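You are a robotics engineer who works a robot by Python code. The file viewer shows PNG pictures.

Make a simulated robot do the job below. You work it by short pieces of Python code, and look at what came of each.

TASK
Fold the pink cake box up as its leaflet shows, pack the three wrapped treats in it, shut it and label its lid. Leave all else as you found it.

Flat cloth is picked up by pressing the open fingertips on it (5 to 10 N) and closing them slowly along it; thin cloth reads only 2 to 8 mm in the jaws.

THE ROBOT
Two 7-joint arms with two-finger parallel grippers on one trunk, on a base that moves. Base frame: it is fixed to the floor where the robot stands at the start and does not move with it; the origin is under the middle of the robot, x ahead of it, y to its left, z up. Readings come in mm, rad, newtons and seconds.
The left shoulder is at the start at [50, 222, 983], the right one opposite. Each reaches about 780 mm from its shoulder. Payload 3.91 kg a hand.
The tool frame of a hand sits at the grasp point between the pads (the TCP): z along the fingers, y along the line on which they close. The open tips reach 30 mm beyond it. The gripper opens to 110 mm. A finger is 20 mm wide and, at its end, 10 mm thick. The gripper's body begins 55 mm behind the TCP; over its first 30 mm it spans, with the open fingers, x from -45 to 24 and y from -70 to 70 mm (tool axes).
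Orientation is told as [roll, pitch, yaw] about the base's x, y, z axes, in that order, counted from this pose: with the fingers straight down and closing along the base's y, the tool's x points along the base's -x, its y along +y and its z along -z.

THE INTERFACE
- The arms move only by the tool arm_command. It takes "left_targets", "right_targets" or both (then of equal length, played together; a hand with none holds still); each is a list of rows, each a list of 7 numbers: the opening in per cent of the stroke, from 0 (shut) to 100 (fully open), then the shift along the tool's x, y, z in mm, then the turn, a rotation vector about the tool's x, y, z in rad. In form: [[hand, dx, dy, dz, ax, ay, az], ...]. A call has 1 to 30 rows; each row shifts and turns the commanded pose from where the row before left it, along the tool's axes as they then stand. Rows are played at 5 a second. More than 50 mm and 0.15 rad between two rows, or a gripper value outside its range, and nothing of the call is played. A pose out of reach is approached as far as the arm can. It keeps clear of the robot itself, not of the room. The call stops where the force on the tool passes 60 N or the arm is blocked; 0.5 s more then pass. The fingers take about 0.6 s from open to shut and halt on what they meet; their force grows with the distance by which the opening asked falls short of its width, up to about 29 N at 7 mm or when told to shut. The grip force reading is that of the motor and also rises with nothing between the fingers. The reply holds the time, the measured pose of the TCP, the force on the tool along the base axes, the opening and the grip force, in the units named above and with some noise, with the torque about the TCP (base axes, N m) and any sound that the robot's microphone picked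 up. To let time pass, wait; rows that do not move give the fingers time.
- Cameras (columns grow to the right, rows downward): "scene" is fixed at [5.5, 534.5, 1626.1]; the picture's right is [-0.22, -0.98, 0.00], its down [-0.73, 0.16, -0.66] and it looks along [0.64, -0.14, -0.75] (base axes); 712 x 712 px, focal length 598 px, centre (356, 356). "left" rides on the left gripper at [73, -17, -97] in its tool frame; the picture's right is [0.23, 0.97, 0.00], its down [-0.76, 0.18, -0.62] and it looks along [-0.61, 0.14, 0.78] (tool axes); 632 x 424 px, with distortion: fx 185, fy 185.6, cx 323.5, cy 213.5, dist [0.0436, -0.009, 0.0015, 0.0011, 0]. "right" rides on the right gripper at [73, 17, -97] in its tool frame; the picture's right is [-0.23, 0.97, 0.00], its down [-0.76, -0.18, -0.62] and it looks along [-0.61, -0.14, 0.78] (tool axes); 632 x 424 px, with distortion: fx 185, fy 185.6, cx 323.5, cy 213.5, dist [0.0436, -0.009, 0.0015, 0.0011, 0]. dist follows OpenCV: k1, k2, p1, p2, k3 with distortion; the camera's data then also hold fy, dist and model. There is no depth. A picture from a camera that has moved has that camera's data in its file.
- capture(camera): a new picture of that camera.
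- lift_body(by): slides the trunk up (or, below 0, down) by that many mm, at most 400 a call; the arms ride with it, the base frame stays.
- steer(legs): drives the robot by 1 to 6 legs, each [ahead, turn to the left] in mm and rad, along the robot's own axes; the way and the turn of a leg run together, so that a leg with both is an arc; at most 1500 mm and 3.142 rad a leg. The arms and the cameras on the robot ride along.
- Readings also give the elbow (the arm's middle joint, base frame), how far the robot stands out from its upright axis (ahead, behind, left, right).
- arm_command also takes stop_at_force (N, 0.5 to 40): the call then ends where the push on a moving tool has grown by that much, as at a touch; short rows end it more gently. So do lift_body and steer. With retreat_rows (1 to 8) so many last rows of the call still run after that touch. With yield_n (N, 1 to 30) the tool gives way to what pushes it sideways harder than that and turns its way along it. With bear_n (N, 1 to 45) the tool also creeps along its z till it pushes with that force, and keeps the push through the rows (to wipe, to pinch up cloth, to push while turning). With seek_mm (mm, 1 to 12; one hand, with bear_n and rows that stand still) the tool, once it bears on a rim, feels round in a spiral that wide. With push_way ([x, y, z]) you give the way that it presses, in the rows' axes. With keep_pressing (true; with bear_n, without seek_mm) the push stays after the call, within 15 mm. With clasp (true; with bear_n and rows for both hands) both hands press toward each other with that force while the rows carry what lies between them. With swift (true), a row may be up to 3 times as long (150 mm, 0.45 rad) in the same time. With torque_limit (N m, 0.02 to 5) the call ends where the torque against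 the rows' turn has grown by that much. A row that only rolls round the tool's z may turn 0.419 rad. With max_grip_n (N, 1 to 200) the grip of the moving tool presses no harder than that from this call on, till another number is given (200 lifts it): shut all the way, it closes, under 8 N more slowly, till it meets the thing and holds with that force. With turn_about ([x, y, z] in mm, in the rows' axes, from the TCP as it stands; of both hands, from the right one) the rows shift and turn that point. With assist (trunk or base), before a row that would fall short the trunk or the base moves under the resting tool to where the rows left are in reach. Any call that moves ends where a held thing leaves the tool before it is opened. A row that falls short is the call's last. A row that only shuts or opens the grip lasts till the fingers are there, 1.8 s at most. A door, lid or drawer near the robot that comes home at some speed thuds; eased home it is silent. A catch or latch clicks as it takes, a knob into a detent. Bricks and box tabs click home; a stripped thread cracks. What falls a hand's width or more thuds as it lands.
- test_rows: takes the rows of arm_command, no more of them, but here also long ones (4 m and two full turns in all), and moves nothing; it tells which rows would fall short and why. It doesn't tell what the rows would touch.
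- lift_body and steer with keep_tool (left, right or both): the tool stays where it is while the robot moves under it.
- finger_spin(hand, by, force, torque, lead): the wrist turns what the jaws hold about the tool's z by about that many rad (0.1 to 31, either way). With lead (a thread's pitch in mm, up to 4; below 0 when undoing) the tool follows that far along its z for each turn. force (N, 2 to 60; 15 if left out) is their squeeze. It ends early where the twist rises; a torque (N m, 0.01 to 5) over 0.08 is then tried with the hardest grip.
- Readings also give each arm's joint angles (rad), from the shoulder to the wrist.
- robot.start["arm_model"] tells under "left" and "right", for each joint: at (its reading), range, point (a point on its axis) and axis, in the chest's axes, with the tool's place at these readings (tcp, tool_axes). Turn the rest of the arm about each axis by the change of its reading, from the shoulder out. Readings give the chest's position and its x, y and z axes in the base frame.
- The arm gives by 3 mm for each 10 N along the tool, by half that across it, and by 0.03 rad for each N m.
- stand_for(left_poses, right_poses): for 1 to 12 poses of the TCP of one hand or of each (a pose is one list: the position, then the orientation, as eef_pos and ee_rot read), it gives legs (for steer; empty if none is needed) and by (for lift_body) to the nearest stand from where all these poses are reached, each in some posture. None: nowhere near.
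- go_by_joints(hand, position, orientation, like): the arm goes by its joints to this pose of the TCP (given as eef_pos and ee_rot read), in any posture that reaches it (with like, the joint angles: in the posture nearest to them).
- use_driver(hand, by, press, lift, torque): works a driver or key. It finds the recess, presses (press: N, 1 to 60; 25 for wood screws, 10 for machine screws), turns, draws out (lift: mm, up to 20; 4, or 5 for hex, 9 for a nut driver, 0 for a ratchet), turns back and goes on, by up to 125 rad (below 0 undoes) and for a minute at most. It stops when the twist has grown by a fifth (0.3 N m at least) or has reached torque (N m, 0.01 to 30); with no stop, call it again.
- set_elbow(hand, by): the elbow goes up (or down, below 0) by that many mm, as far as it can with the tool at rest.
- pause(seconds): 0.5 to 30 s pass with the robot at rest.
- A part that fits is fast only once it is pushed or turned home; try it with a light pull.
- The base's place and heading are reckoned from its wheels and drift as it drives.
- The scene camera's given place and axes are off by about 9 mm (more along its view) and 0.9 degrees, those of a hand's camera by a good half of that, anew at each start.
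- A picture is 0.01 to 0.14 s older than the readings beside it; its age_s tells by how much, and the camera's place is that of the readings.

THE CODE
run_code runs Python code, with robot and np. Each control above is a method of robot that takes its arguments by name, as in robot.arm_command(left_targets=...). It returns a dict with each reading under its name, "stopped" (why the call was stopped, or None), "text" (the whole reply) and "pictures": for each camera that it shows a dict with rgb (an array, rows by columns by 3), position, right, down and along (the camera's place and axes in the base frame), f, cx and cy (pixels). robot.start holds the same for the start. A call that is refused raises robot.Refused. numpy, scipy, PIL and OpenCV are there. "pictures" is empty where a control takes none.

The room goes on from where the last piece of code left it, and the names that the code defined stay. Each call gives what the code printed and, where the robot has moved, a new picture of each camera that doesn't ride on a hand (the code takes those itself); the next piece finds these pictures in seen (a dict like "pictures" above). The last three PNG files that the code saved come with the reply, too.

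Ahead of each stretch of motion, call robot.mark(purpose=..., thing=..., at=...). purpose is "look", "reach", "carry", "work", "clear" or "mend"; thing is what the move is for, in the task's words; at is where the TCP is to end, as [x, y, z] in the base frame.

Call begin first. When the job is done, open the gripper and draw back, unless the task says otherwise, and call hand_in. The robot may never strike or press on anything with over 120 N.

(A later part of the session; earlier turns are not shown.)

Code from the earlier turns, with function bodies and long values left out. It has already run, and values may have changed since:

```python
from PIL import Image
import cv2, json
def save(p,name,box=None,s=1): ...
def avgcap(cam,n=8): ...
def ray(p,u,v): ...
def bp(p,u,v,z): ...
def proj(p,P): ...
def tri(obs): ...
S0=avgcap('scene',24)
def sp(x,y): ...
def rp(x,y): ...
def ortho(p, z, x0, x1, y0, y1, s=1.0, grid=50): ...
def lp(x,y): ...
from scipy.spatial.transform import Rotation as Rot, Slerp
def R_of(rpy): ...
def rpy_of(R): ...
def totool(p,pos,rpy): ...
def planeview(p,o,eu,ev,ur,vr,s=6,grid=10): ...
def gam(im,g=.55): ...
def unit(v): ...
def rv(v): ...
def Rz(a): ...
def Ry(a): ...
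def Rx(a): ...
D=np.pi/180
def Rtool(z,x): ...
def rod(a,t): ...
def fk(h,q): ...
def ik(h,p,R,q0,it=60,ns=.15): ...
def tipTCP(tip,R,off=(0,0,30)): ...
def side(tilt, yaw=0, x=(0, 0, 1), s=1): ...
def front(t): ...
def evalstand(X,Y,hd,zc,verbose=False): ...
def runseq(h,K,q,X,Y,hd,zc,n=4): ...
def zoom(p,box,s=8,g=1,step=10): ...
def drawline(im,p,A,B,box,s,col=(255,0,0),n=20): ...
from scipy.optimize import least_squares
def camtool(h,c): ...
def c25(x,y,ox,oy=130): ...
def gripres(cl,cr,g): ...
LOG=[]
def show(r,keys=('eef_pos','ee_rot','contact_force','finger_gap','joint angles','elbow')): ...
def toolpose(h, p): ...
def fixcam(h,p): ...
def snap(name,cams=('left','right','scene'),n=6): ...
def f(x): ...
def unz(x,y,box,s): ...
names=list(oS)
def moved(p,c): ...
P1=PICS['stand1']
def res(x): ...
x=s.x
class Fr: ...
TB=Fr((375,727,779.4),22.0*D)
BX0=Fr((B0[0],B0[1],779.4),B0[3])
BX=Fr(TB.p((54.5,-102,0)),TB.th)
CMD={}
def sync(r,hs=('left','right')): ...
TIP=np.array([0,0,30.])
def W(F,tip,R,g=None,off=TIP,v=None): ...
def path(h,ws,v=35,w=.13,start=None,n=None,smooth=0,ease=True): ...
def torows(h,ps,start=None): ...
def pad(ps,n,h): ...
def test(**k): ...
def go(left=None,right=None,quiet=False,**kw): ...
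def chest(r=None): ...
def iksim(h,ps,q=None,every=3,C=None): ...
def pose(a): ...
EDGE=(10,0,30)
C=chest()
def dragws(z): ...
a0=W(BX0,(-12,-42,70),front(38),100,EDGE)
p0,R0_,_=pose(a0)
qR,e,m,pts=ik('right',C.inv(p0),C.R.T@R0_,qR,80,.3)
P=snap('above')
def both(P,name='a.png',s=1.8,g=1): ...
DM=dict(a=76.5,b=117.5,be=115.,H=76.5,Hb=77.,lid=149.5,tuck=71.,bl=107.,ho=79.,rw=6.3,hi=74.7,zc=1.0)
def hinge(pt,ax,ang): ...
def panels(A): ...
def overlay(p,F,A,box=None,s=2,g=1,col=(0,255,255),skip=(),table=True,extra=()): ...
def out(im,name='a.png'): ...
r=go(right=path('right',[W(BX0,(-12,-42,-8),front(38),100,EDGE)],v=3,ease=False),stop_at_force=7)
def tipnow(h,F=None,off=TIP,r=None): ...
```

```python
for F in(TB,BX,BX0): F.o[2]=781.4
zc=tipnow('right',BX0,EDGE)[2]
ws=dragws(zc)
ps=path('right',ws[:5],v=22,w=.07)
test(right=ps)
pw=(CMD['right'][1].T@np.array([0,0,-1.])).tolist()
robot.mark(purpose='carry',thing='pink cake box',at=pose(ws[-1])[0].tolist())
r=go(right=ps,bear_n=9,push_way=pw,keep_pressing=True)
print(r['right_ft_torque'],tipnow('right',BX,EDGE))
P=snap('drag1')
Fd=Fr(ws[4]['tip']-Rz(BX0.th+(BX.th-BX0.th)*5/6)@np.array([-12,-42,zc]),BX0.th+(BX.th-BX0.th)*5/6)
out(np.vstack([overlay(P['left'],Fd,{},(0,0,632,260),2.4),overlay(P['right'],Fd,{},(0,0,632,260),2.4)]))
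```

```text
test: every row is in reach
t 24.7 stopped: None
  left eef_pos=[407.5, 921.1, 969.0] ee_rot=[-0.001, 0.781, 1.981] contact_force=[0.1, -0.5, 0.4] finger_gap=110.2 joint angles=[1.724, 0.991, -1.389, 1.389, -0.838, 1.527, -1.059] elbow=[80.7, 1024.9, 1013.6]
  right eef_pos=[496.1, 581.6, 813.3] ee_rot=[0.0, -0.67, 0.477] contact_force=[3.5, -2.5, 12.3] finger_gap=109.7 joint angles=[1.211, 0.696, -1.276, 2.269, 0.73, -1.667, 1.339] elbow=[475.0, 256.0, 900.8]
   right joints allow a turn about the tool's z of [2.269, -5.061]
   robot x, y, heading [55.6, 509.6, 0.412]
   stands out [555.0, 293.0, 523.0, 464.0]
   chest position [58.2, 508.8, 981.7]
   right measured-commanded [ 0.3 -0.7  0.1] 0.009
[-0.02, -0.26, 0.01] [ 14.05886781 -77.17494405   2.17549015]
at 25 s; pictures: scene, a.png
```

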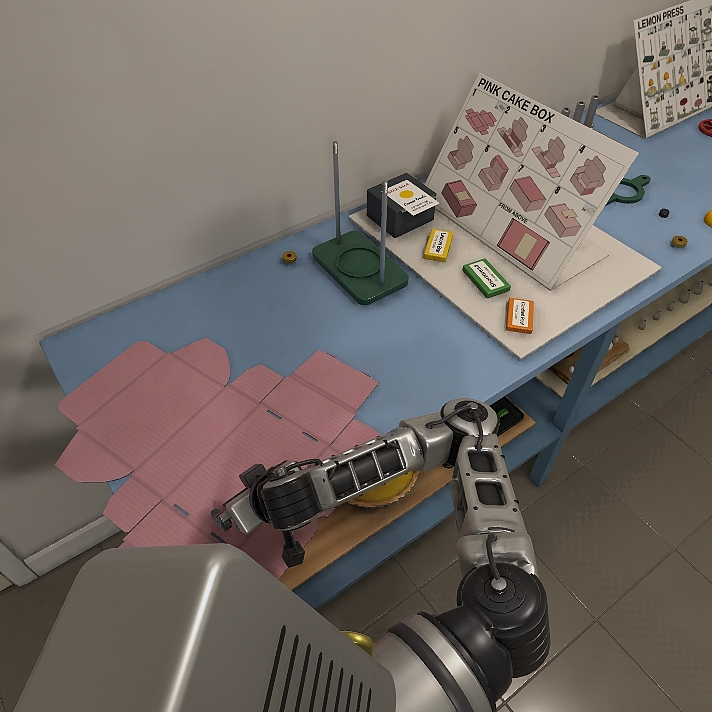

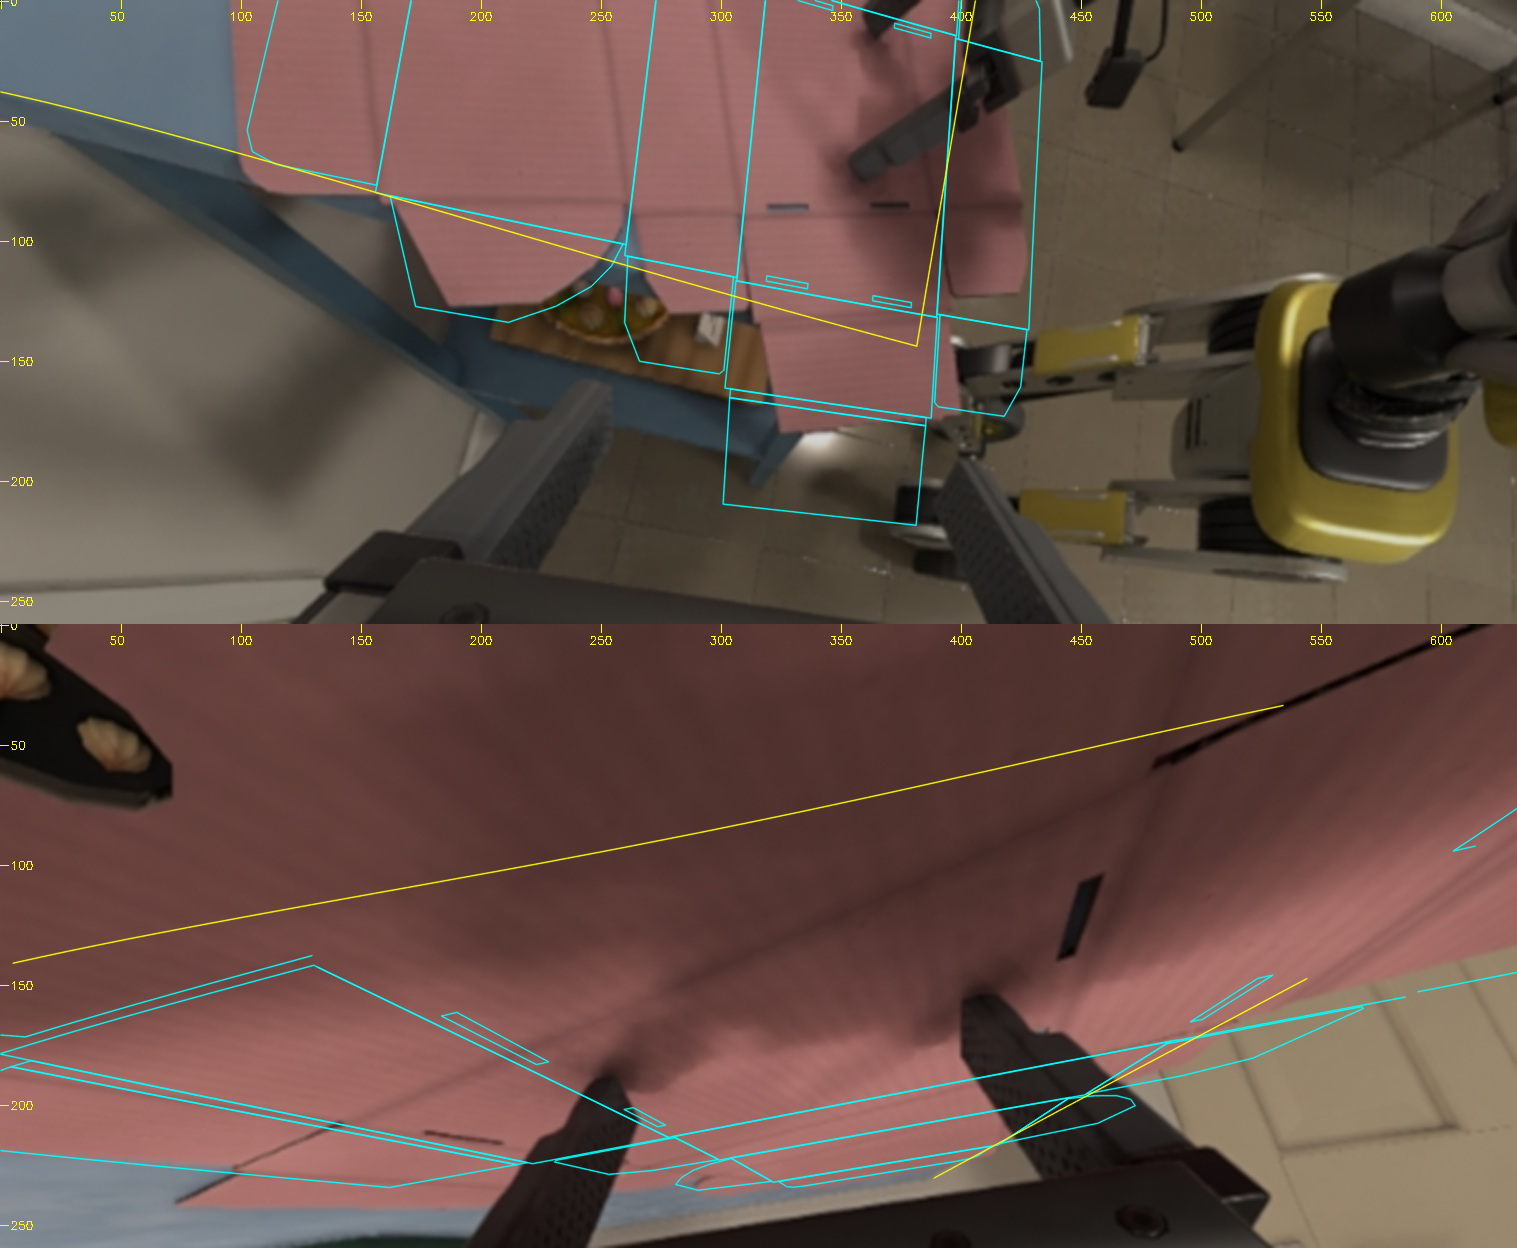

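```python
def res2(x): return np.r_[res(x),(x[2]-783.4)/.3]
s=least_squares(res2,x,loss='soft_l1');x=s.x
print(np.round(x[:4],3),np.sqrt(np.mean(s.fun**2)));print(dict(zip(names,np.round(x[4:24].reshape(-1,2),1).tolist())));print(np.round(x[24:].reshape(3,6),3))
SC=x[24:30].copy();S0c=moved(S0,SC);L1=moved(P1['left'],x[30:36]);R1=moved(P1['right'],x[36:42])
for uv in[(0,245),(1366,636),(1444,195)]: print('L',TB.inv(bp(L1,*unz(*uv,(70,0),4.4),781.4)))
for uv in[(1318,108),(1452,935),(0,405),(250,347)]: print('R',TB.inv(bp(R1,*unz(*uv,(110,85),6),781.4)))
def scn(P): return moved(P['scene'],SC)
Sd=scn(P)
def topview(p,F,xr=(-200,450),yr=(-420,350),s=1.8,z=2,grid=50): return planeview(p,F.p((0,0,z)),-F.R[:,1],-F.R[:,0],(-yr[1],-yr[0]),(-xr[1],-xr[0]),s,grid)
out(topview(Sd,BX),'a.png');out(topview(P['left'],BX,(-200,400),(-150,300),2.2),'b.png')
```

```text
[659.942 511.92  783.38    0.974] 0.6065592720637254
{'base': [77.1, 115.4], 'inner': [69.5, 276.0], 'earE': [134.9, 185.8], 'earT': [147.3, 161.1], 'dustT': [269.5, 174.4], 'dustH': [217.1, 174.2], 'lidH': [154.1, 106.8], 'tuck': [301.8, 101.9], 'wall': [152.1, 114.3], 'slot': [40.0, 110.8]}
[[23.205 -3.245 11.715  0.004  0.002 -0.013]
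 [ 0.299 -0.43   0.897 -0.001 -0.002  0.003]
 [-0.387  0.459 -0.589  0.001  0.    -0.   ]]
L [478.8260865    0.06420052   0.        ]
L [2.15623083 0.94449507 0.        ]
L [   1.00596036 -203.06879038    0.        ]
R [-0.55302385  0.03173876  0.        ]
R [311.2387258    0.44858662   0.        ]
R [  -0.54397191 -392.75024714    0.        ]
R [  -1.41292027 -309.88021396    0.        ]
at 25 s; pictures: a.png, b.png
```

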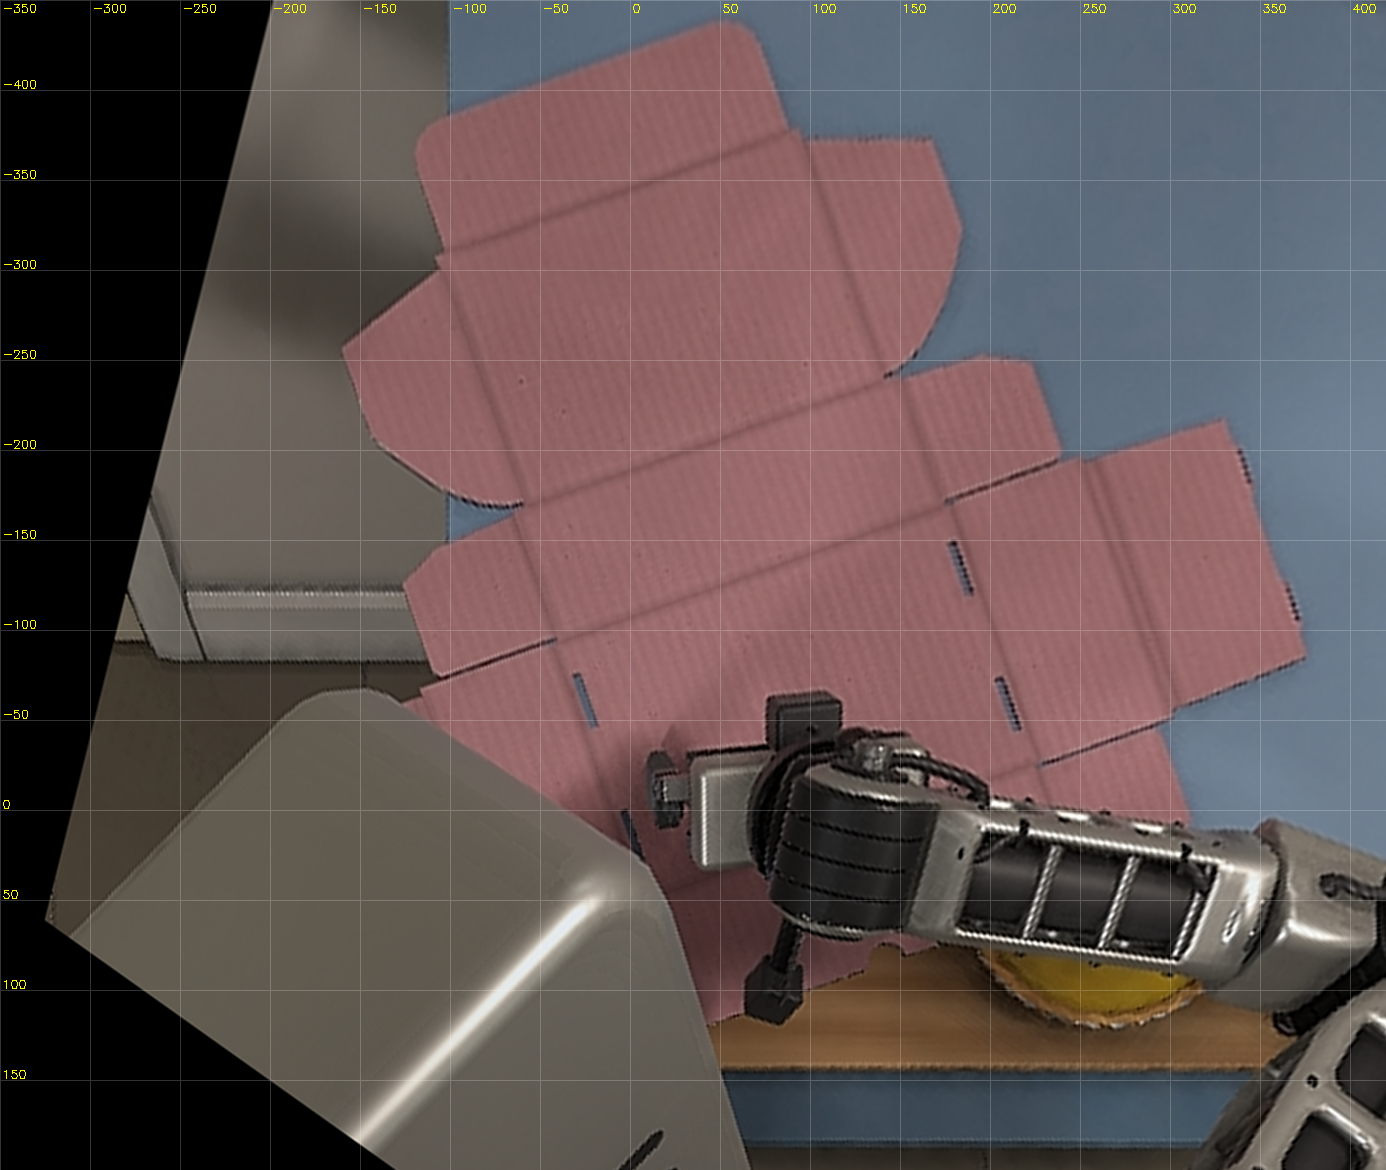

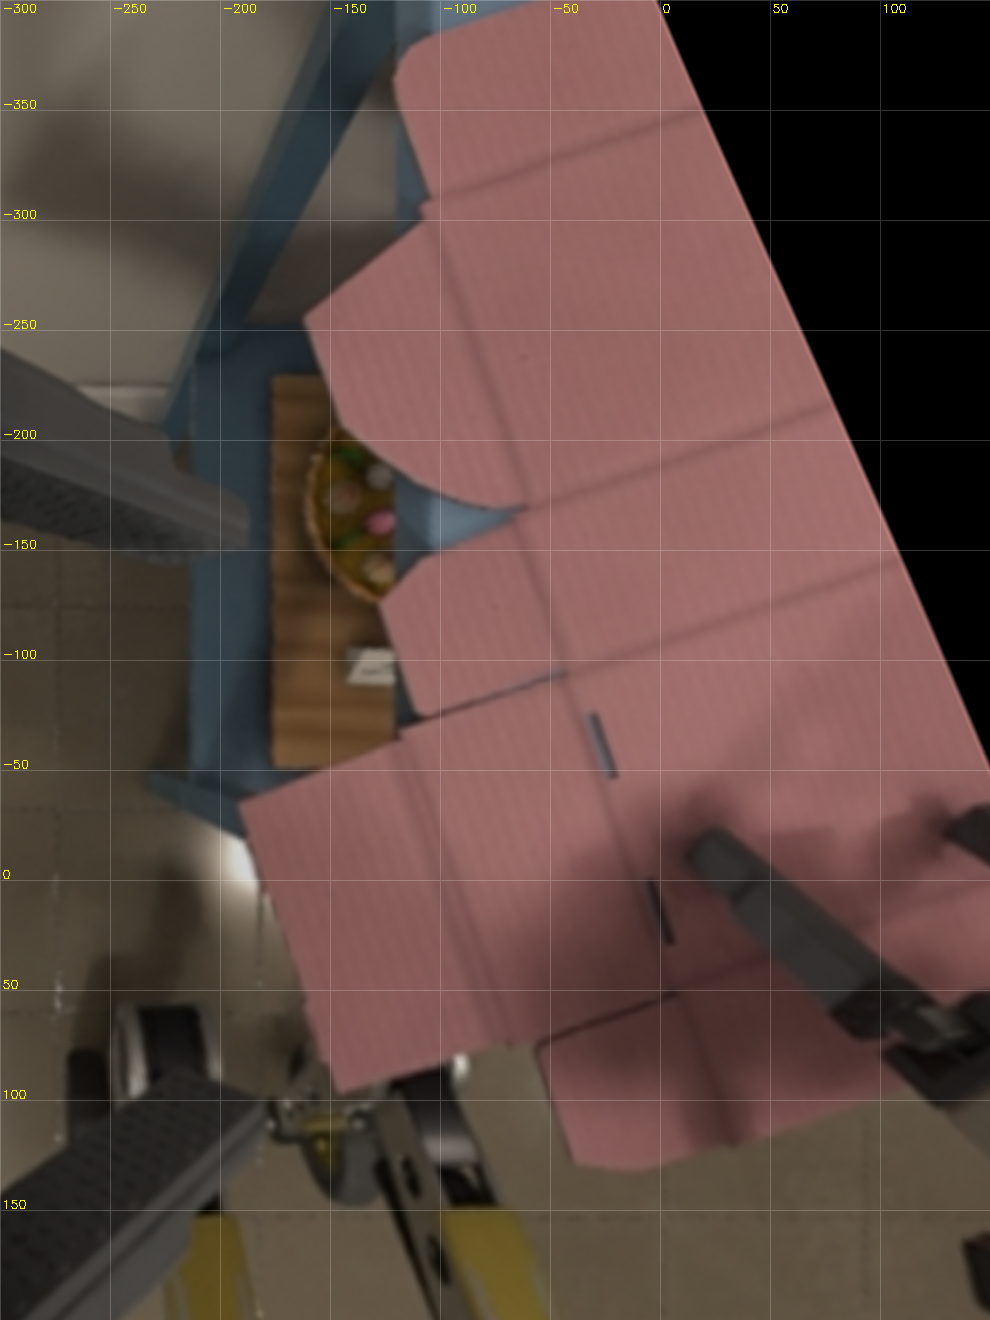

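```python
DM.update(a=76.,b=116.7,be=114.3,H=76.,Hb=76.5,lid=148.5,tuck=70.5,bl=106.5,ho=78.5,rw=6.3,hi=74.3)
B1=Fr(BX.p((60,-92,0)),BX.th+19.3*D)
sync(LOG[-1],['right'])
t=tipnow('right',B1,EDGE);Rn=B1.R.T@CMD['right'][1]
ws=[W(B1,t+[0,-6,9],Rn,100,EDGE),W(B1,(-12,-40,10),front(38),100,EDGE),W(B1,(-12,-45,1.0),front(38),100,EDGE,v=8)]
robot.mark(purpose='mend',thing='pink cake box',at=pose(ws[-1])[0].tolist())
r=go(right=path('right',ws,v=25,w=.1,smooth=.5),quiet=True);print(r['right_contact_force'],tipnow('right',B1,EDGE))
def dragws(A,B,c,n=6):
    ws=[]
    for s in np.linspace(0,1,n+1)[1:]: ws.append(W(Fr(A.p(c)*(1-s)+B.p(c)*s,A.th+(B.th-A.th)*s),(0,0,0),front(38),100,EDGE))
    return ws
ws=dragws(B1,BX,(-12,-45,1.0))
robot.mark(purpose='carry',thing='pink cake box',at=pose(ws[-1])[0].tolist())
r=go(right=[CMD['right']]*2+path('right',ws[:3],v=9,w=.05),bear_n=12,push_way=pw,keep_pressing=True)
print(r['right_ft_torque'],tipnow('right',BX,EDGE))
P=snap('drag2')
th=(B1.th+BX.th)/2;Fd=Fr(ws[2]['tip']-Rz(th)@np.array([-12,-45,1.0]),th)
out(overlay(P['left'],Fd,{},(0,0,632,260),2.4));out(overlay(scn(P),Fd,{},(30,300,430,620),3),'b.png')
```

```text
right measured-commanded [-2.8  1.7 -0.4] 0.014
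[-4.1, 1.8, 11.2] [-12.93488324 -41.77915564   0.61128922]
t 28.5 stopped: None
  left eef_pos=[407.1, 919.9, 968.1] ee_rot=[-0.002, 0.782, 1.98] contact_force=[0.0, 0.5, 0.3] finger_gap=110.2 joint angles=[1.724, 0.991, -1.389, 1.389, -0.838, 1.527, -1.059] elbow=[80.7, 1024.9, 1013.6]
  right eef_pos=[513.5, 571.8, 813.4] ee_rot=[0.0, -0.662, 0.56] contact_force=[3.0, -3.5, 11.3] finger_gap=110.0 joint angles=[1.187, 0.778, -1.229, 2.25, 0.775, -1.559, 1.19] elbow=[465.4, 229.9, 900.3]
   right joints allow a turn about the tool's z of [2.967, -4.887]
   robot x, y, heading [55.6, 509.6, 0.412]
   stands out [555.0, 293.0, 522.0, 484.0]
   chest position [57.5, 509.0, 980.8]
   right measured-commanded [ 0.5 -0.1  1.2] 0.008
[0.03, -0.13, 0.07] [ 26.16616685 -91.93386771   2.19011135]
at 29 s; pictures: scene, a.png, b.png
```

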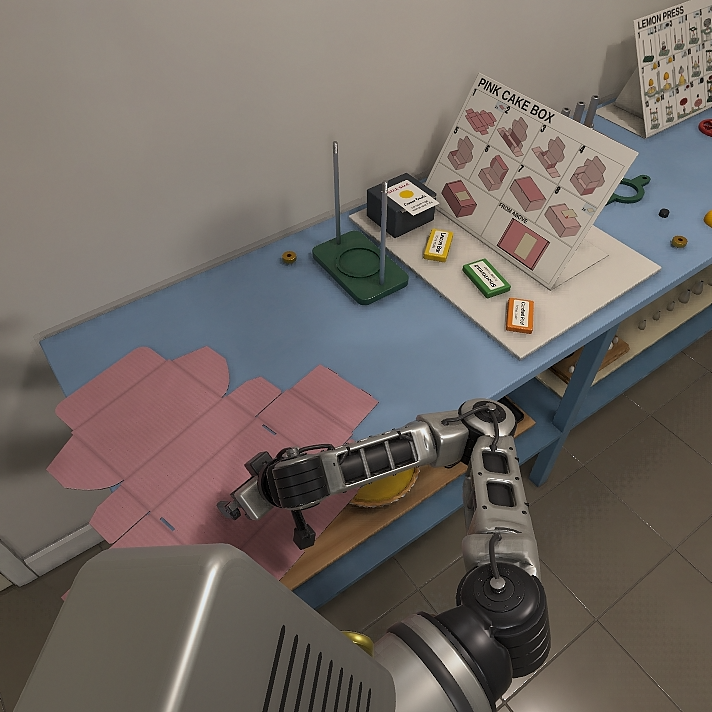

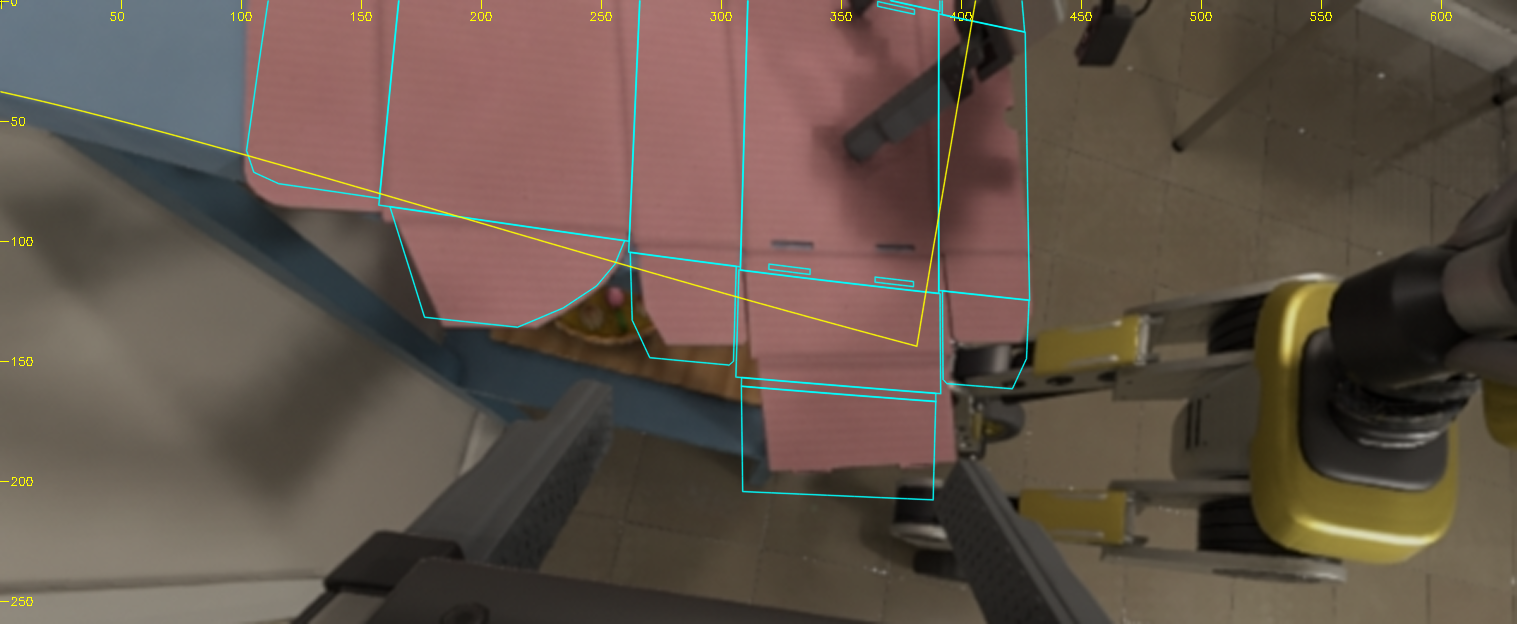

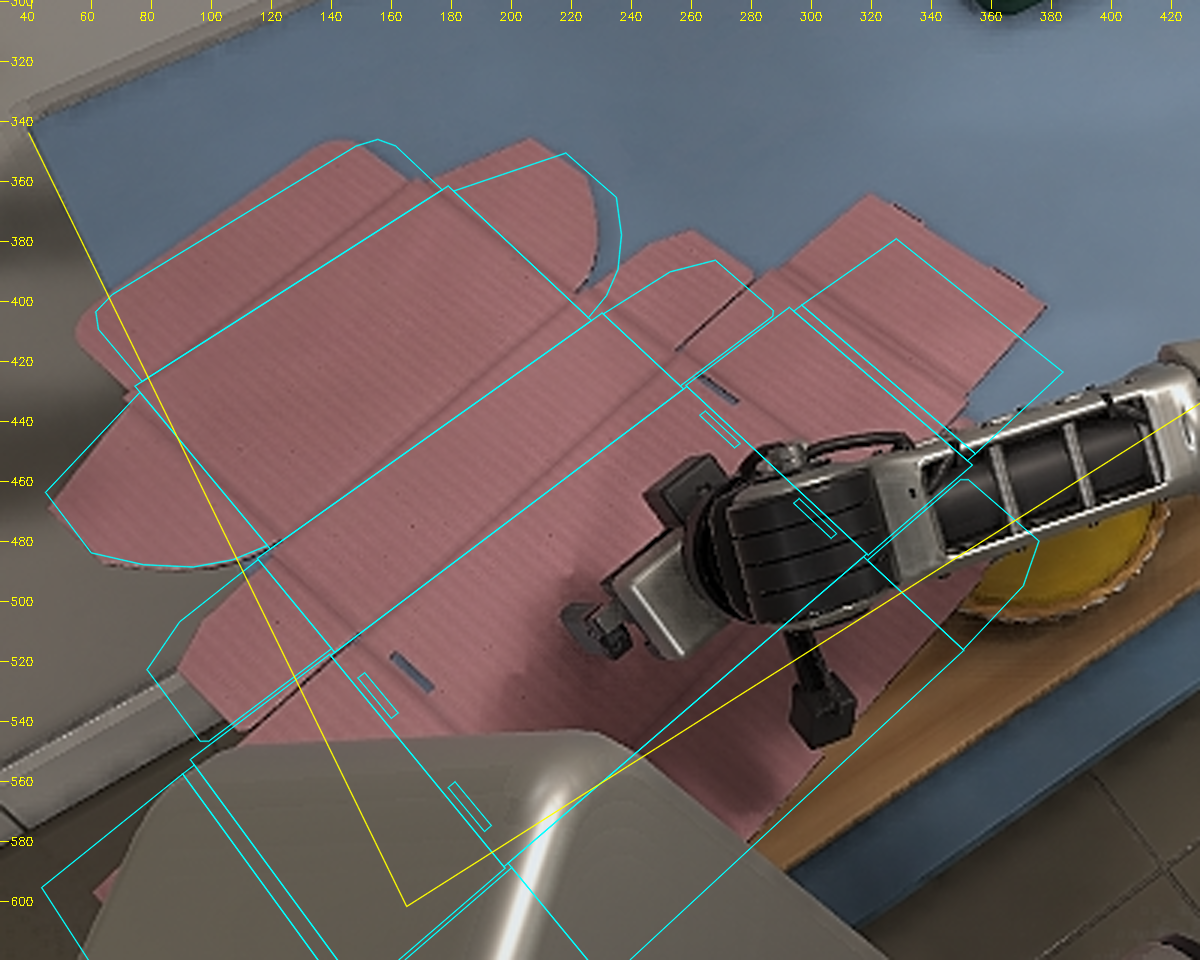

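```python
from scipy.ndimage import map_coordinates
def redness(p):
    a=p['rgb'].astype(float);return (a[...,0]-a[...,1])/(a.sum(2)/3+15)
def edgepts(A,names=None,step=8):
    o=[]
    for n,pts in panels(A).items():
        if n.startswith('slot') or (names and n not in names): continue
        c=pts.mean(0)
        for i in range(len(pts)):
            a,b=pts[i],pts[(i+1)%len(pts)];k=max(1,int(np.linalg.norm(b-a)/step));e=unit(b-a);nn=(a-c)-e*((a-c)@e);nn=unit(nn)
            for s in(np.arange(k)+.5)/k: o.append(np.r_[a+(b-a)*s,nn])
    return np.array(o)
def fitbox(cams,F,A,free=(),names=None,rng=(14,8,4,3),thr=.2,movebox=True,verbose=True):
    A=dict(A);x=np.r_[0,0,0,[A.get(k,0.) for k in free]];reds=[redness(p) for p in cams]
    def mk(x): B=dict(A);B.update(zip(free,x[3:]));return Fr(F.o+F.R@np.r_[x[:2],0],F.th+x[2]*D),B
    for R_ in rng:
        G,B=mk(x);E=edgepts(B,names);obs=[]
        for p,red in zip(cams,reds):
            u0=proj(p,G.p(E[:,:3]));e3=G.p(E[:,:3]+E[:,3:]);
            tng=np.cross(E[:,3:],np.array([panelnormal(B,e) for e in E])) if False else None
            n2=proj(p,e3)-u0;ln=np.linalg.norm(n2,axis=1);n2=n2/np.maximum(ln,1e-6)[:,None];ts=np.arange(-R_,R_+.01,.25)
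            idx=[];tg=[];nn=[]
            for i in range(len(E)):
                if ln[i]<.1 or not(3<u0[i,0]<red.shape[1]-3 and 3<u0[i,1]<red.shape[0]-3): continue
                uv=u0[i]+ts[:,None]*n2[i];pr=map_coordinates(red,[uv[:,1],uv[:,0]],order=1,mode='nearest')
                if pr[:3].mean()<thr+.05 or pr[-3:].mean()>thr-.04: continue
                lv=(pr[:3].mean()+max(pr[-3:].mean(),0))/2;k=np.argmax(pr<lv)
                if k==0: continue
                t=ts[k-1]+.25*(pr[k-1]-lv)/(pr[k-1]-pr[k]);idx.append(i);tg.append(u0[i]+t*n2[i]);nn.append(n2[i])
            obs.append((np.array(idx,int),np.array(tg).reshape(-1,2),np.array(nn).reshape(-1,2)))
        def r_(x):
            G,B=mk(x);E=edgepts(B,names)
            return np.concatenate([((proj(p,G.p(E[i,:3]))-tg)*nn).sum(1) for p,(i,tg,nn) in zip(cams,obs) if len(i)]+[x[:3]*(.01 if movebox else 100),(x[3:]-[A.get(k,0.) for k in free])*.01])
        s=least_squares(r_,x,loss='cauchy',f_scale=max(.5,R_/5));x=s.x
    G,B=mk(x)
    if verbose: print('fit',np.round(BX.inv(G.o),1),round((G.th-BX.th)/D,2),{k:round(B[k],1) for k in free},[len(o[0]) for o in obs],round(np.median(np.abs(s.fun)),2))
    return G,B
G0=Fr(BX.p((42,-62,0)),BX.th+15*D)
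B2,_=fitbox([scn(P)],G0,{});B2l,_=fitbox([P['left']],B2,{},rng=(5,3))
out(overlay(P['left'],B2l,{},(60,0,460,220),3.5))
```

```text
fit [ 43.7 -65.4   0. ] 15.7 {} [169] 0.3
fit [ 42.4 -63.2   0. ] 15.31 {} [108] 0.25
at 29 s; pictures: a.png
```

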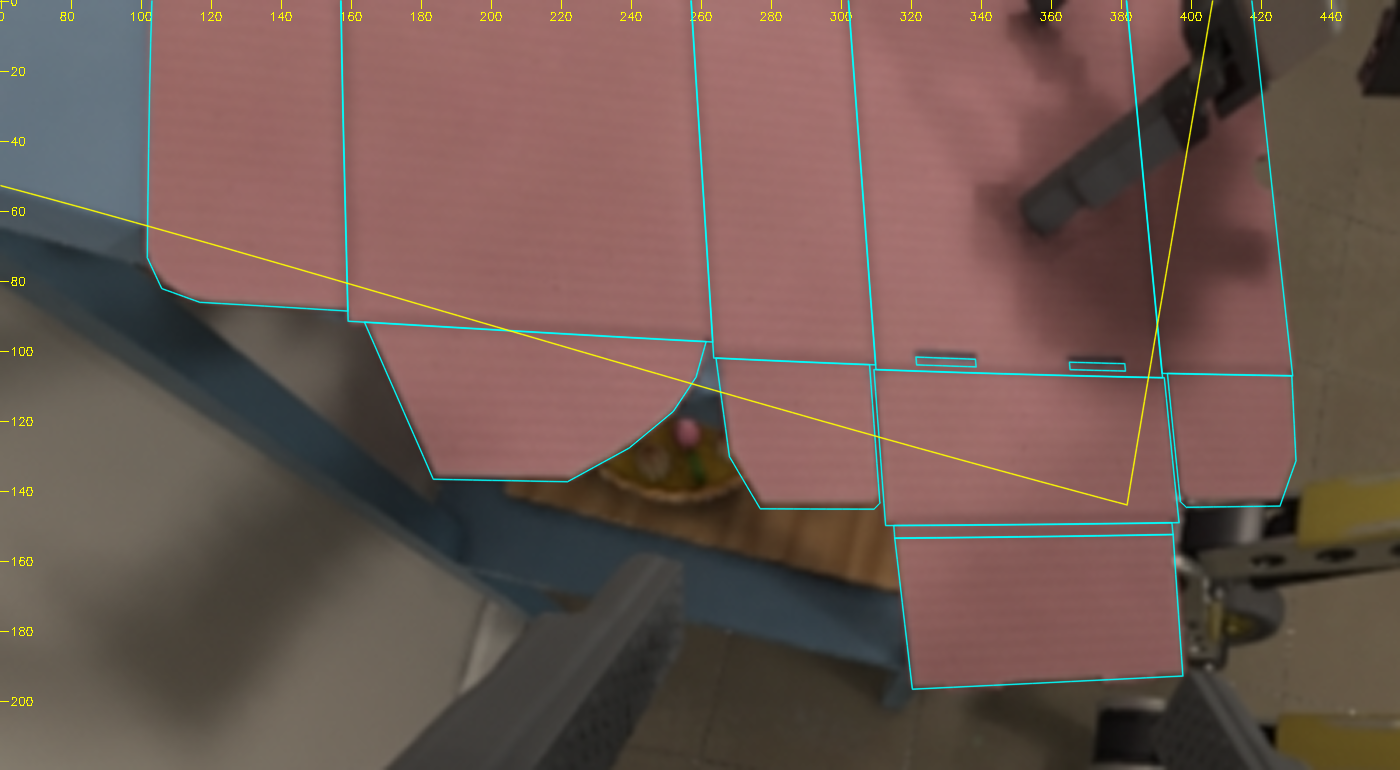

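```python
B2=Fr(BX.p((43,-64,0)),BX.th+15.5*D)
def gboxes(h,g):
    w=g*.55;sy=-1 if h=='left' else 1;B={}
    for n,s in(('f+',1),('f-',-1)):
        for k,(x,t,z0,z1) in enumerate([(10,10,2,30),(10,14.5,-44,2),(13,16,-55,-44)]):
            ys=sorted([s*w,s*(w+t)]);B[n+str(k)]=np.array([[-x,ys[0],z0],[x,ys[1],z1]])
    B['rail']=np.array([[-45,-57,-70],[24,57,-55.]]);B['body']=np.array([[-45,-66,-105],[24,66,-70.]])
    B['cam']=np.array([[56,sy*19-20,-125],[100,sy*19+20,-85.]]);B['brk']=np.array([[24,sy*12-12,-135],[70,sy*12+12,-108.]]);B['neck']=np.array([[-42,-42,-150],[42,42,-105.]]);B['wrist']=np.array([[-52,-52,-240],[52,52,-150.]])
    return B
def sdbox(P,b):
    c=b.mean(0);e=(b[1]-b[0])/2;q=np.abs(P-c)-e
    return np.linalg.norm(np.maximum(q,0),axis=1)+np.minimum(q.max(1),0)
def samp(pts,step=4):
    c=pts.mean(0);o=[]
    for i in range(len(pts)):
        a,b=pts[i],pts[(i+1)%len(pts)];k=max(2,int(np.linalg.norm(b-a)/step)+1);E=np.linspace(a,b,k);m=max(2,int(np.linalg.norm(E-c,axis=1).max()/step)+1)
        o.append((c+(E-c)[None]*np.linspace(0,1,m)[:,None,None]).reshape(-1,3))
    return np.vstack(o)
def boxsurf(b,step=6):
    g=[np.linspace(b[0,i],b[1,i],max(2,int((b[1,i]-b[0,i])/step)+1)) for i in range(3)];G=np.stack(np.meshgrid(*g,indexing='ij'),-1)
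    m=np.zeros(G.shape[:3],bool);m[[0,-1]]=1;m[:,[0,-1]]=1;m[:,:,[0,-1]]=1;return G[m]
TABLE=np.array([[0,-1500,-36],[600,0,0.]])
def clear(h,ps,F,As,other=None,lim=8,every=1,ign=()):
    for i,(p,R,g) in enumerate(ps):
        if i%every and i!=len(ps)-1: continue
        A=As[i] if isinstance(As,list) else As;Fi=F[i] if isinstance(F,list) else F;B=gboxes(h,g);hits={}
        obs={n:(Fi.p(samp(pts))-p)@R for n,pts in panels(A).items() if not n.startswith('slot') and n not in ign}
        if other is not None:
            p2,R2,g2=other[min(i,len(other)-1)]
            for n,b in gboxes('left' if h=='right' else 'right',g2).items(): obs['O'+n]=(boxsurf(b)@R2.T+p2-p)@R
        for bn,b in B.items():
            k=bn[:2] if bn[0]=='f' else bn
            for n,Pn in obs.items():
                d=sdbox(Pn,b).min()-(0 if n[0]=='O' else 1)
                if d<lim: hits[k+':'+n]=min(round(float(d),1),hits.get(k+':'+n,99))
            d=sdbox(TB.inv(boxsurf(b)@R.T+p),TABLE).min()
            if d<lim: hits[k+':table']=min(round(float(d),1),hits.get(k+':table',99))
        if hits: print(i,np.round((Fi).inv(p+R@TIP)),hits)
sync(LOG[-1],['right'])
CMD['left']=(np.mean([l['left_eef_pos'] for l in LOG[-5:]],0),Rot.from_matrix(np.array([R_of(l['left_ee_rot']) for l in LOG[-5:]])).mean().as_matrix(),100.)
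RB=side(0,0,(1,0,0))
wsA=[W(B2,(135,232,50),side(12,0,(1,0,.35)),45),W(B2,(128,205,1),RB,22,v=25),W(B2,(128,149,1),RB,20,v=18)]
pA=path('left',wsA,v=35,w=.14,smooth=.8);print(len(pA))
clear('left',pA,B2,{},lim=10);test(left=pA)
pB=path('left',[W(BX,(128,149,1),RB,0)],start=(pA[-1][0],pA[-1][1],0),v=15,w=.05)
def backarc(al,Y,g,r=56,F=None):
    roll=min(al,90)*D;R=side(0,0,(np.cos(roll),0,np.sin(roll)));a=al*D
    return W(F or BX,(76+r*np.cos(a)+np.sin(a),Y,1+r*np.sin(a)-np.cos(a)),R,g,(-10,-g*.55,30))
pC=path('left',[backarc(0,107,12)]+[backarc(a,107-min(a,40)/4,14+a/8) for a in range(15,126,10)],start=pB[-1],v=20,w=.13)
test(left=pA+pB+pC);iksim('left',pA+pB+pC)
```

```text
18
17 [128. 149.   1.] {'f+:eBL': 10.0, 'f-:eBL': 10.0, 'f-:table': 9.1}
test: every row is in reach
test: every row is in reach
0 [ 1.71  0.99 -1.4   1.37 -0.81  1.51 -1.03] 0.0 0.5 elbow [-216.  485.  228.]
3 [ 1.59  0.98 -1.43  1.32 -0.66  1.39 -0.83] 0.0 0.62 elbow [-212.  484.  205.]
6 [ 1.45  0.98 -1.43  1.31 -0.51  1.23 -0.63] 0.0 0.78 elbow [-212.  484.  180.]
9 [ 1.3   0.98 -1.42  1.34 -0.37  1.04 -0.45] 0.0 0.97 elbow [-217.  483.  154.]
12 [ 1.11  0.91 -1.36  1.29 -0.18  0.95 -0.37] 0.0 1.06 elbow [-214.  470.  114.]
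15 [ 1.01  0.78 -1.33  1.23 -0.1   0.92 -0.35] 0.0 1.09 elbow [-199.  444.   85.]
18 [ 1.03  0.72 -1.32  1.19 -0.13  0.92 -0.33] 0.0 1.09 elbow [-187.  429.   81.]
21 [ 1.08  0.64 -1.33  0.95 -0.18  1.2  -0.3 ] 0.0 0.81 elbow [-168.  410.   85.]
24 [ 1.13  0.52 -1.33  0.67 -0.21  1.46 -0.29] 0.0 0.55 elbow [-147.  381.   89.]
27 [ 1.15  0.43 -1.32  0.65 -0.24  1.4  -0.3 ] 0.0 0.61 elbow [-134.  357.   90.]
30 [ 1.14  0.51 -1.25  0.85 -0.3   1.3  -0.6 ] 0.0 0.71 elbow [-144.  379.   92.]
33 [ 1.1   0.6  -1.17  1.05 -0.36  1.21 -0.9 ] 0.0 0.8 elbow [-160.  401.   89.]
36 [ 1.03  0.68 -1.09  1.24 -0.42  1.14 -1.22] 0.0 0.87 elbow [-179.  421.   82.]
39 [ 0.92  0.76 -0.99  1.43 -0.48  1.07 -1.55] 0.0 0.94 elbow [-205.  440.   69.]
41 [ 0.84  0.82 -0.98  1.56 -0.47  1.01 -1.56] 0.0 0.96 elbow [-226.  454.   65.]
at 29 s; pictures: scene
```

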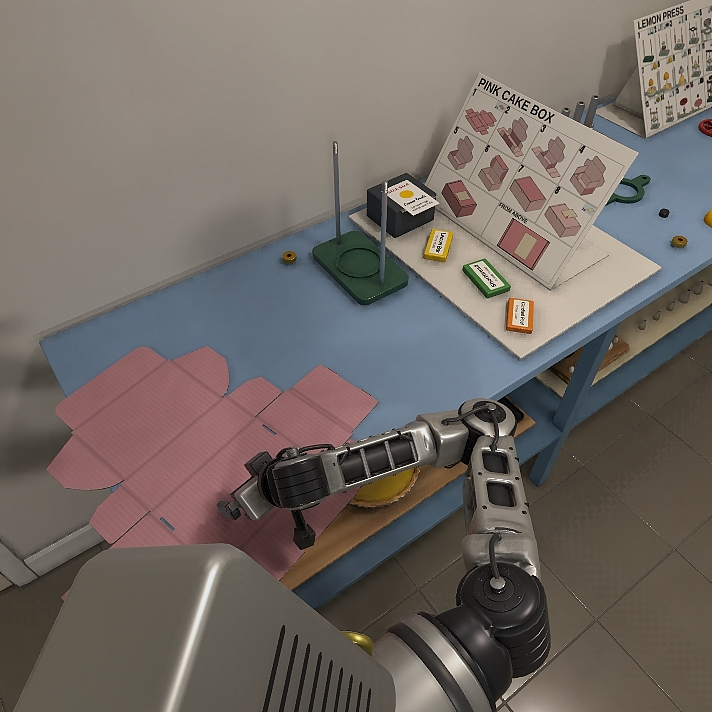

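```python
robot.mark(purpose='reach',thing='pink cake box',at=pA[-1][0].tolist())
r=go(left=pA)
P=snap('ear1')
out(np.vstack([overlay(P['left'],B2,{},(0,0,632,300),2.2),overlay(P['right'],B2,{},(0,0,632,300),2.2)]))
```

```text
t 32.7 stopped: None
  left eef_pos=[521.0, 829.6, 783.1] ee_rot=[1.575, 0.003, -2.488] contact_force=[0.5, 0.5, -0.7] finger_gap=22.2 joint angles=[1.051, 0.721, -1.381, 1.204, -0.059, 0.88, -0.379] elbow=[129.6, 982.6, 872.8]
  right eef_pos=[513.1, 572.0, 813.3] ee_rot=[0.0, -0.666, 0.561] contact_force=[2.1, -1.3, 11.0] finger_gap=109.8 joint angles=[1.183, 0.778, -1.232, 2.251, 0.766, -1.555, 1.194] elbow=[462.8, 234.5, 903.8]
   left joints allow a turn about the tool's z of [2.967, -3.84]
   robot x, y, heading [55.6, 509.6, 0.412]
   stands out [624.0, 293.0, 469.0, 484.0]
   chest position [57.3, 509.1, 982.0]
   left measured-commanded [0.8 0.1 0.7] 0.005
at 33 s; pictures: scene, a.png
```

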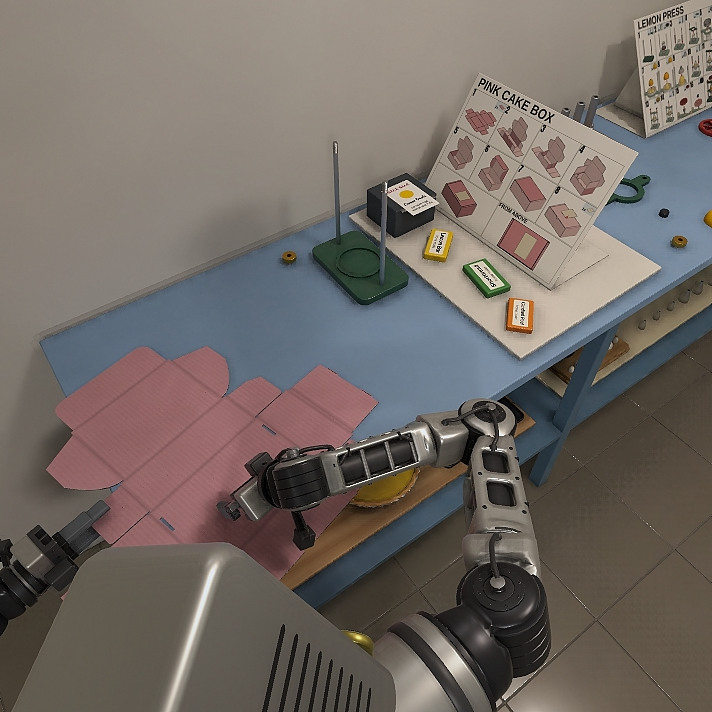

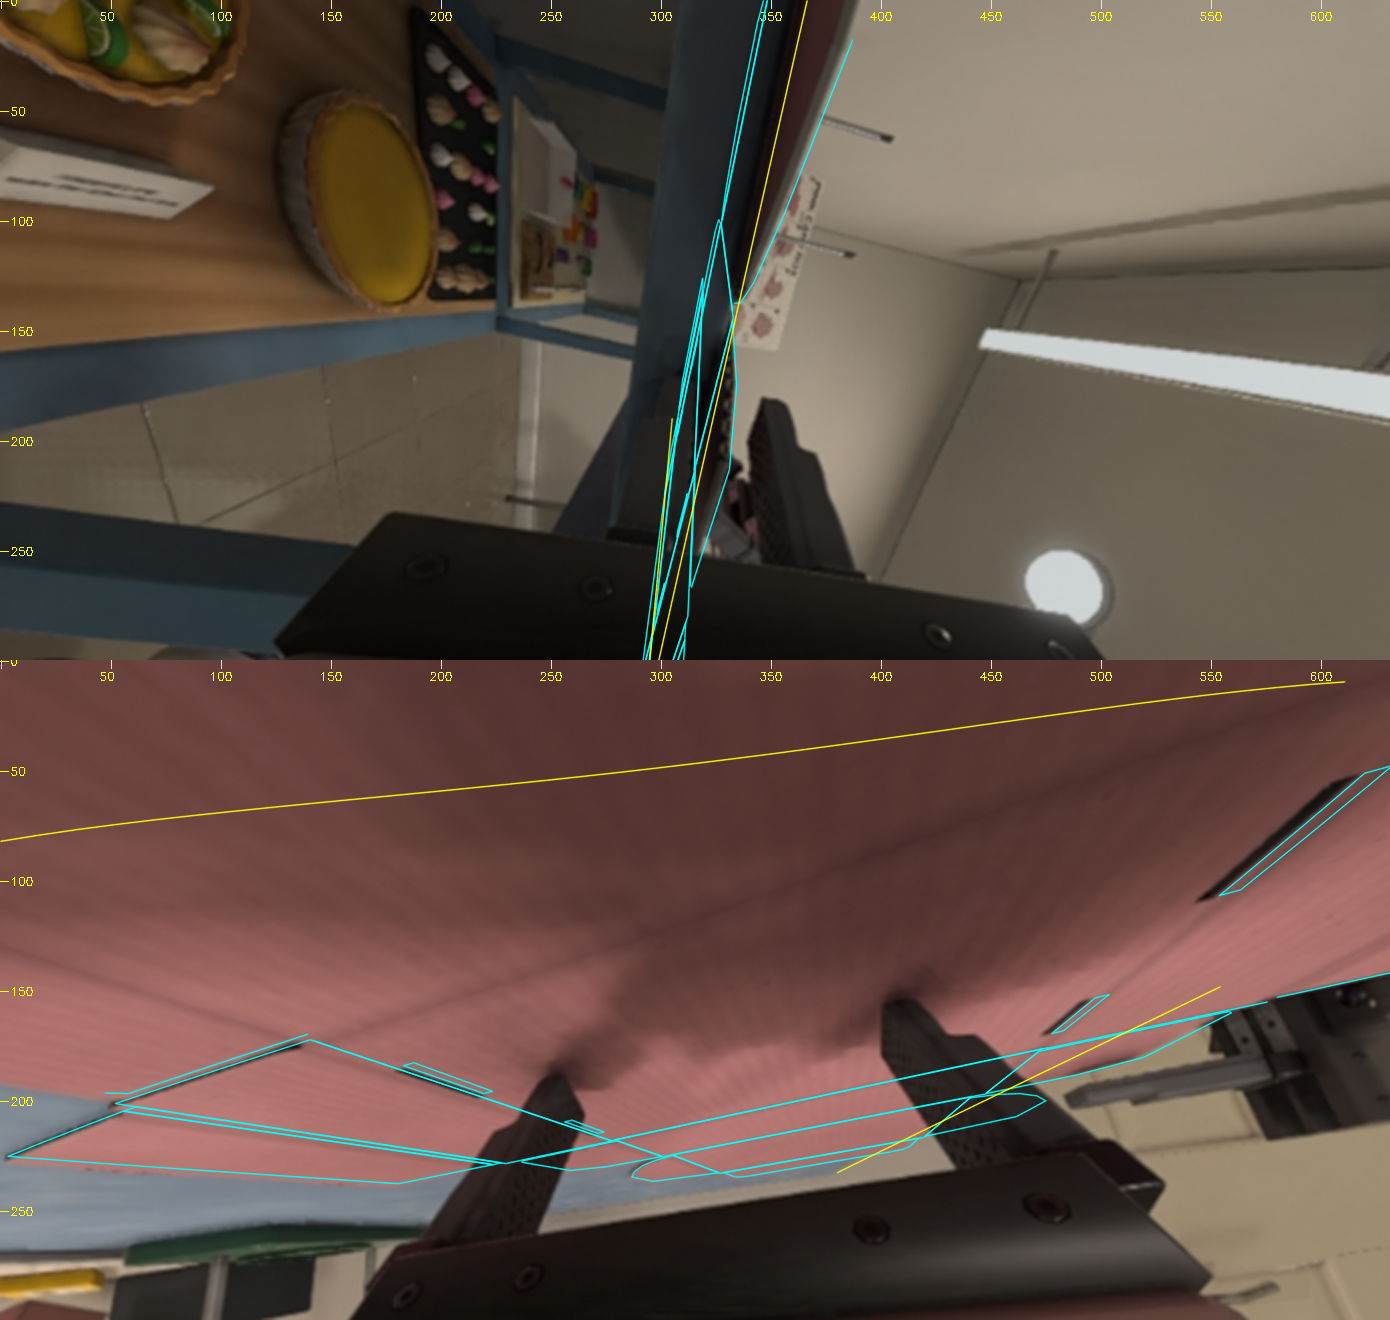

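```python
sync(LOG[-1],['right'])
p,R,_=CMD['left'];t=tipnow('right',BX,EDGE);Rn=BX.R.T@CMD['right'][1]
cl=[(p,R,0.)]*3
up=path('right',[W(BX,t+[0,0,13],Rn,100,EDGE)],n=3)
pB=path('left',[W(BX,(128,149,1),RB,0)],start=cl[-1],n=8)
rB=path('right',[W(BX,(-12,-45,15),front(38),100,EDGE)],start=up[-1],n=8)
robot.mark(purpose='carry',thing='pink cake box',at=pB[-1][0].tolist())
r=go(left=cl+pB,right=up+rB)
print(r['left_grasp_force'],tipnow('right',BX,EDGE))
P=snap('pulled')
B3,_=fitbox([scn(P)],BX,{})
out(overlay(scn(P),B3,{},(30,300,430,620),3))
```

```text
t 35.3 stopped: None
  left eef_pos=[516.2, 866.0, 783.0] ee_rot=[1.571, 0.003, -2.752] contact_force=[0.0, -0.1, 0.1] finger_gap=2.3 joint angles=[1.157, 0.529, -1.431, 0.681, -0.129, 1.447, -0.326] elbow=[186.4, 955.6, 876.2]
  right eef_pos=[456.3, 604.4, 818.3] ee_rot=[-0.01, -0.648, 0.385] contact_force=[0.1, -0.4, 0.5] finger_gap=109.8 joint angles=[1.267, 0.51, -1.325, 2.269, 0.754, -1.868, 1.553] elbow=[480.7, 314.6, 903.9]
   left joints allow a turn about the tool's z of [2.793, -3.491]
   right joints allow a turn about the tool's z of [1.571, -5.411]
   robot x, y, heading [55.6, 509.6, 0.412]
   stands out [666.0, 293.0, 415.0, 413.0]
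   chest position [57.3, 509.5, 980.5]
   left measured-commanded [ 0.8 -0.8  0.6] 0.006
   right measured-commanded [-3.4  1.7 -7.9] 0.018
29.1 [-14.91245836 -42.41783816   6.94648829]
fit [ 0.5 -0.4  0. ] 0.44 {} [172] 0.28
at 35 s; pictures: scene, a.png
```

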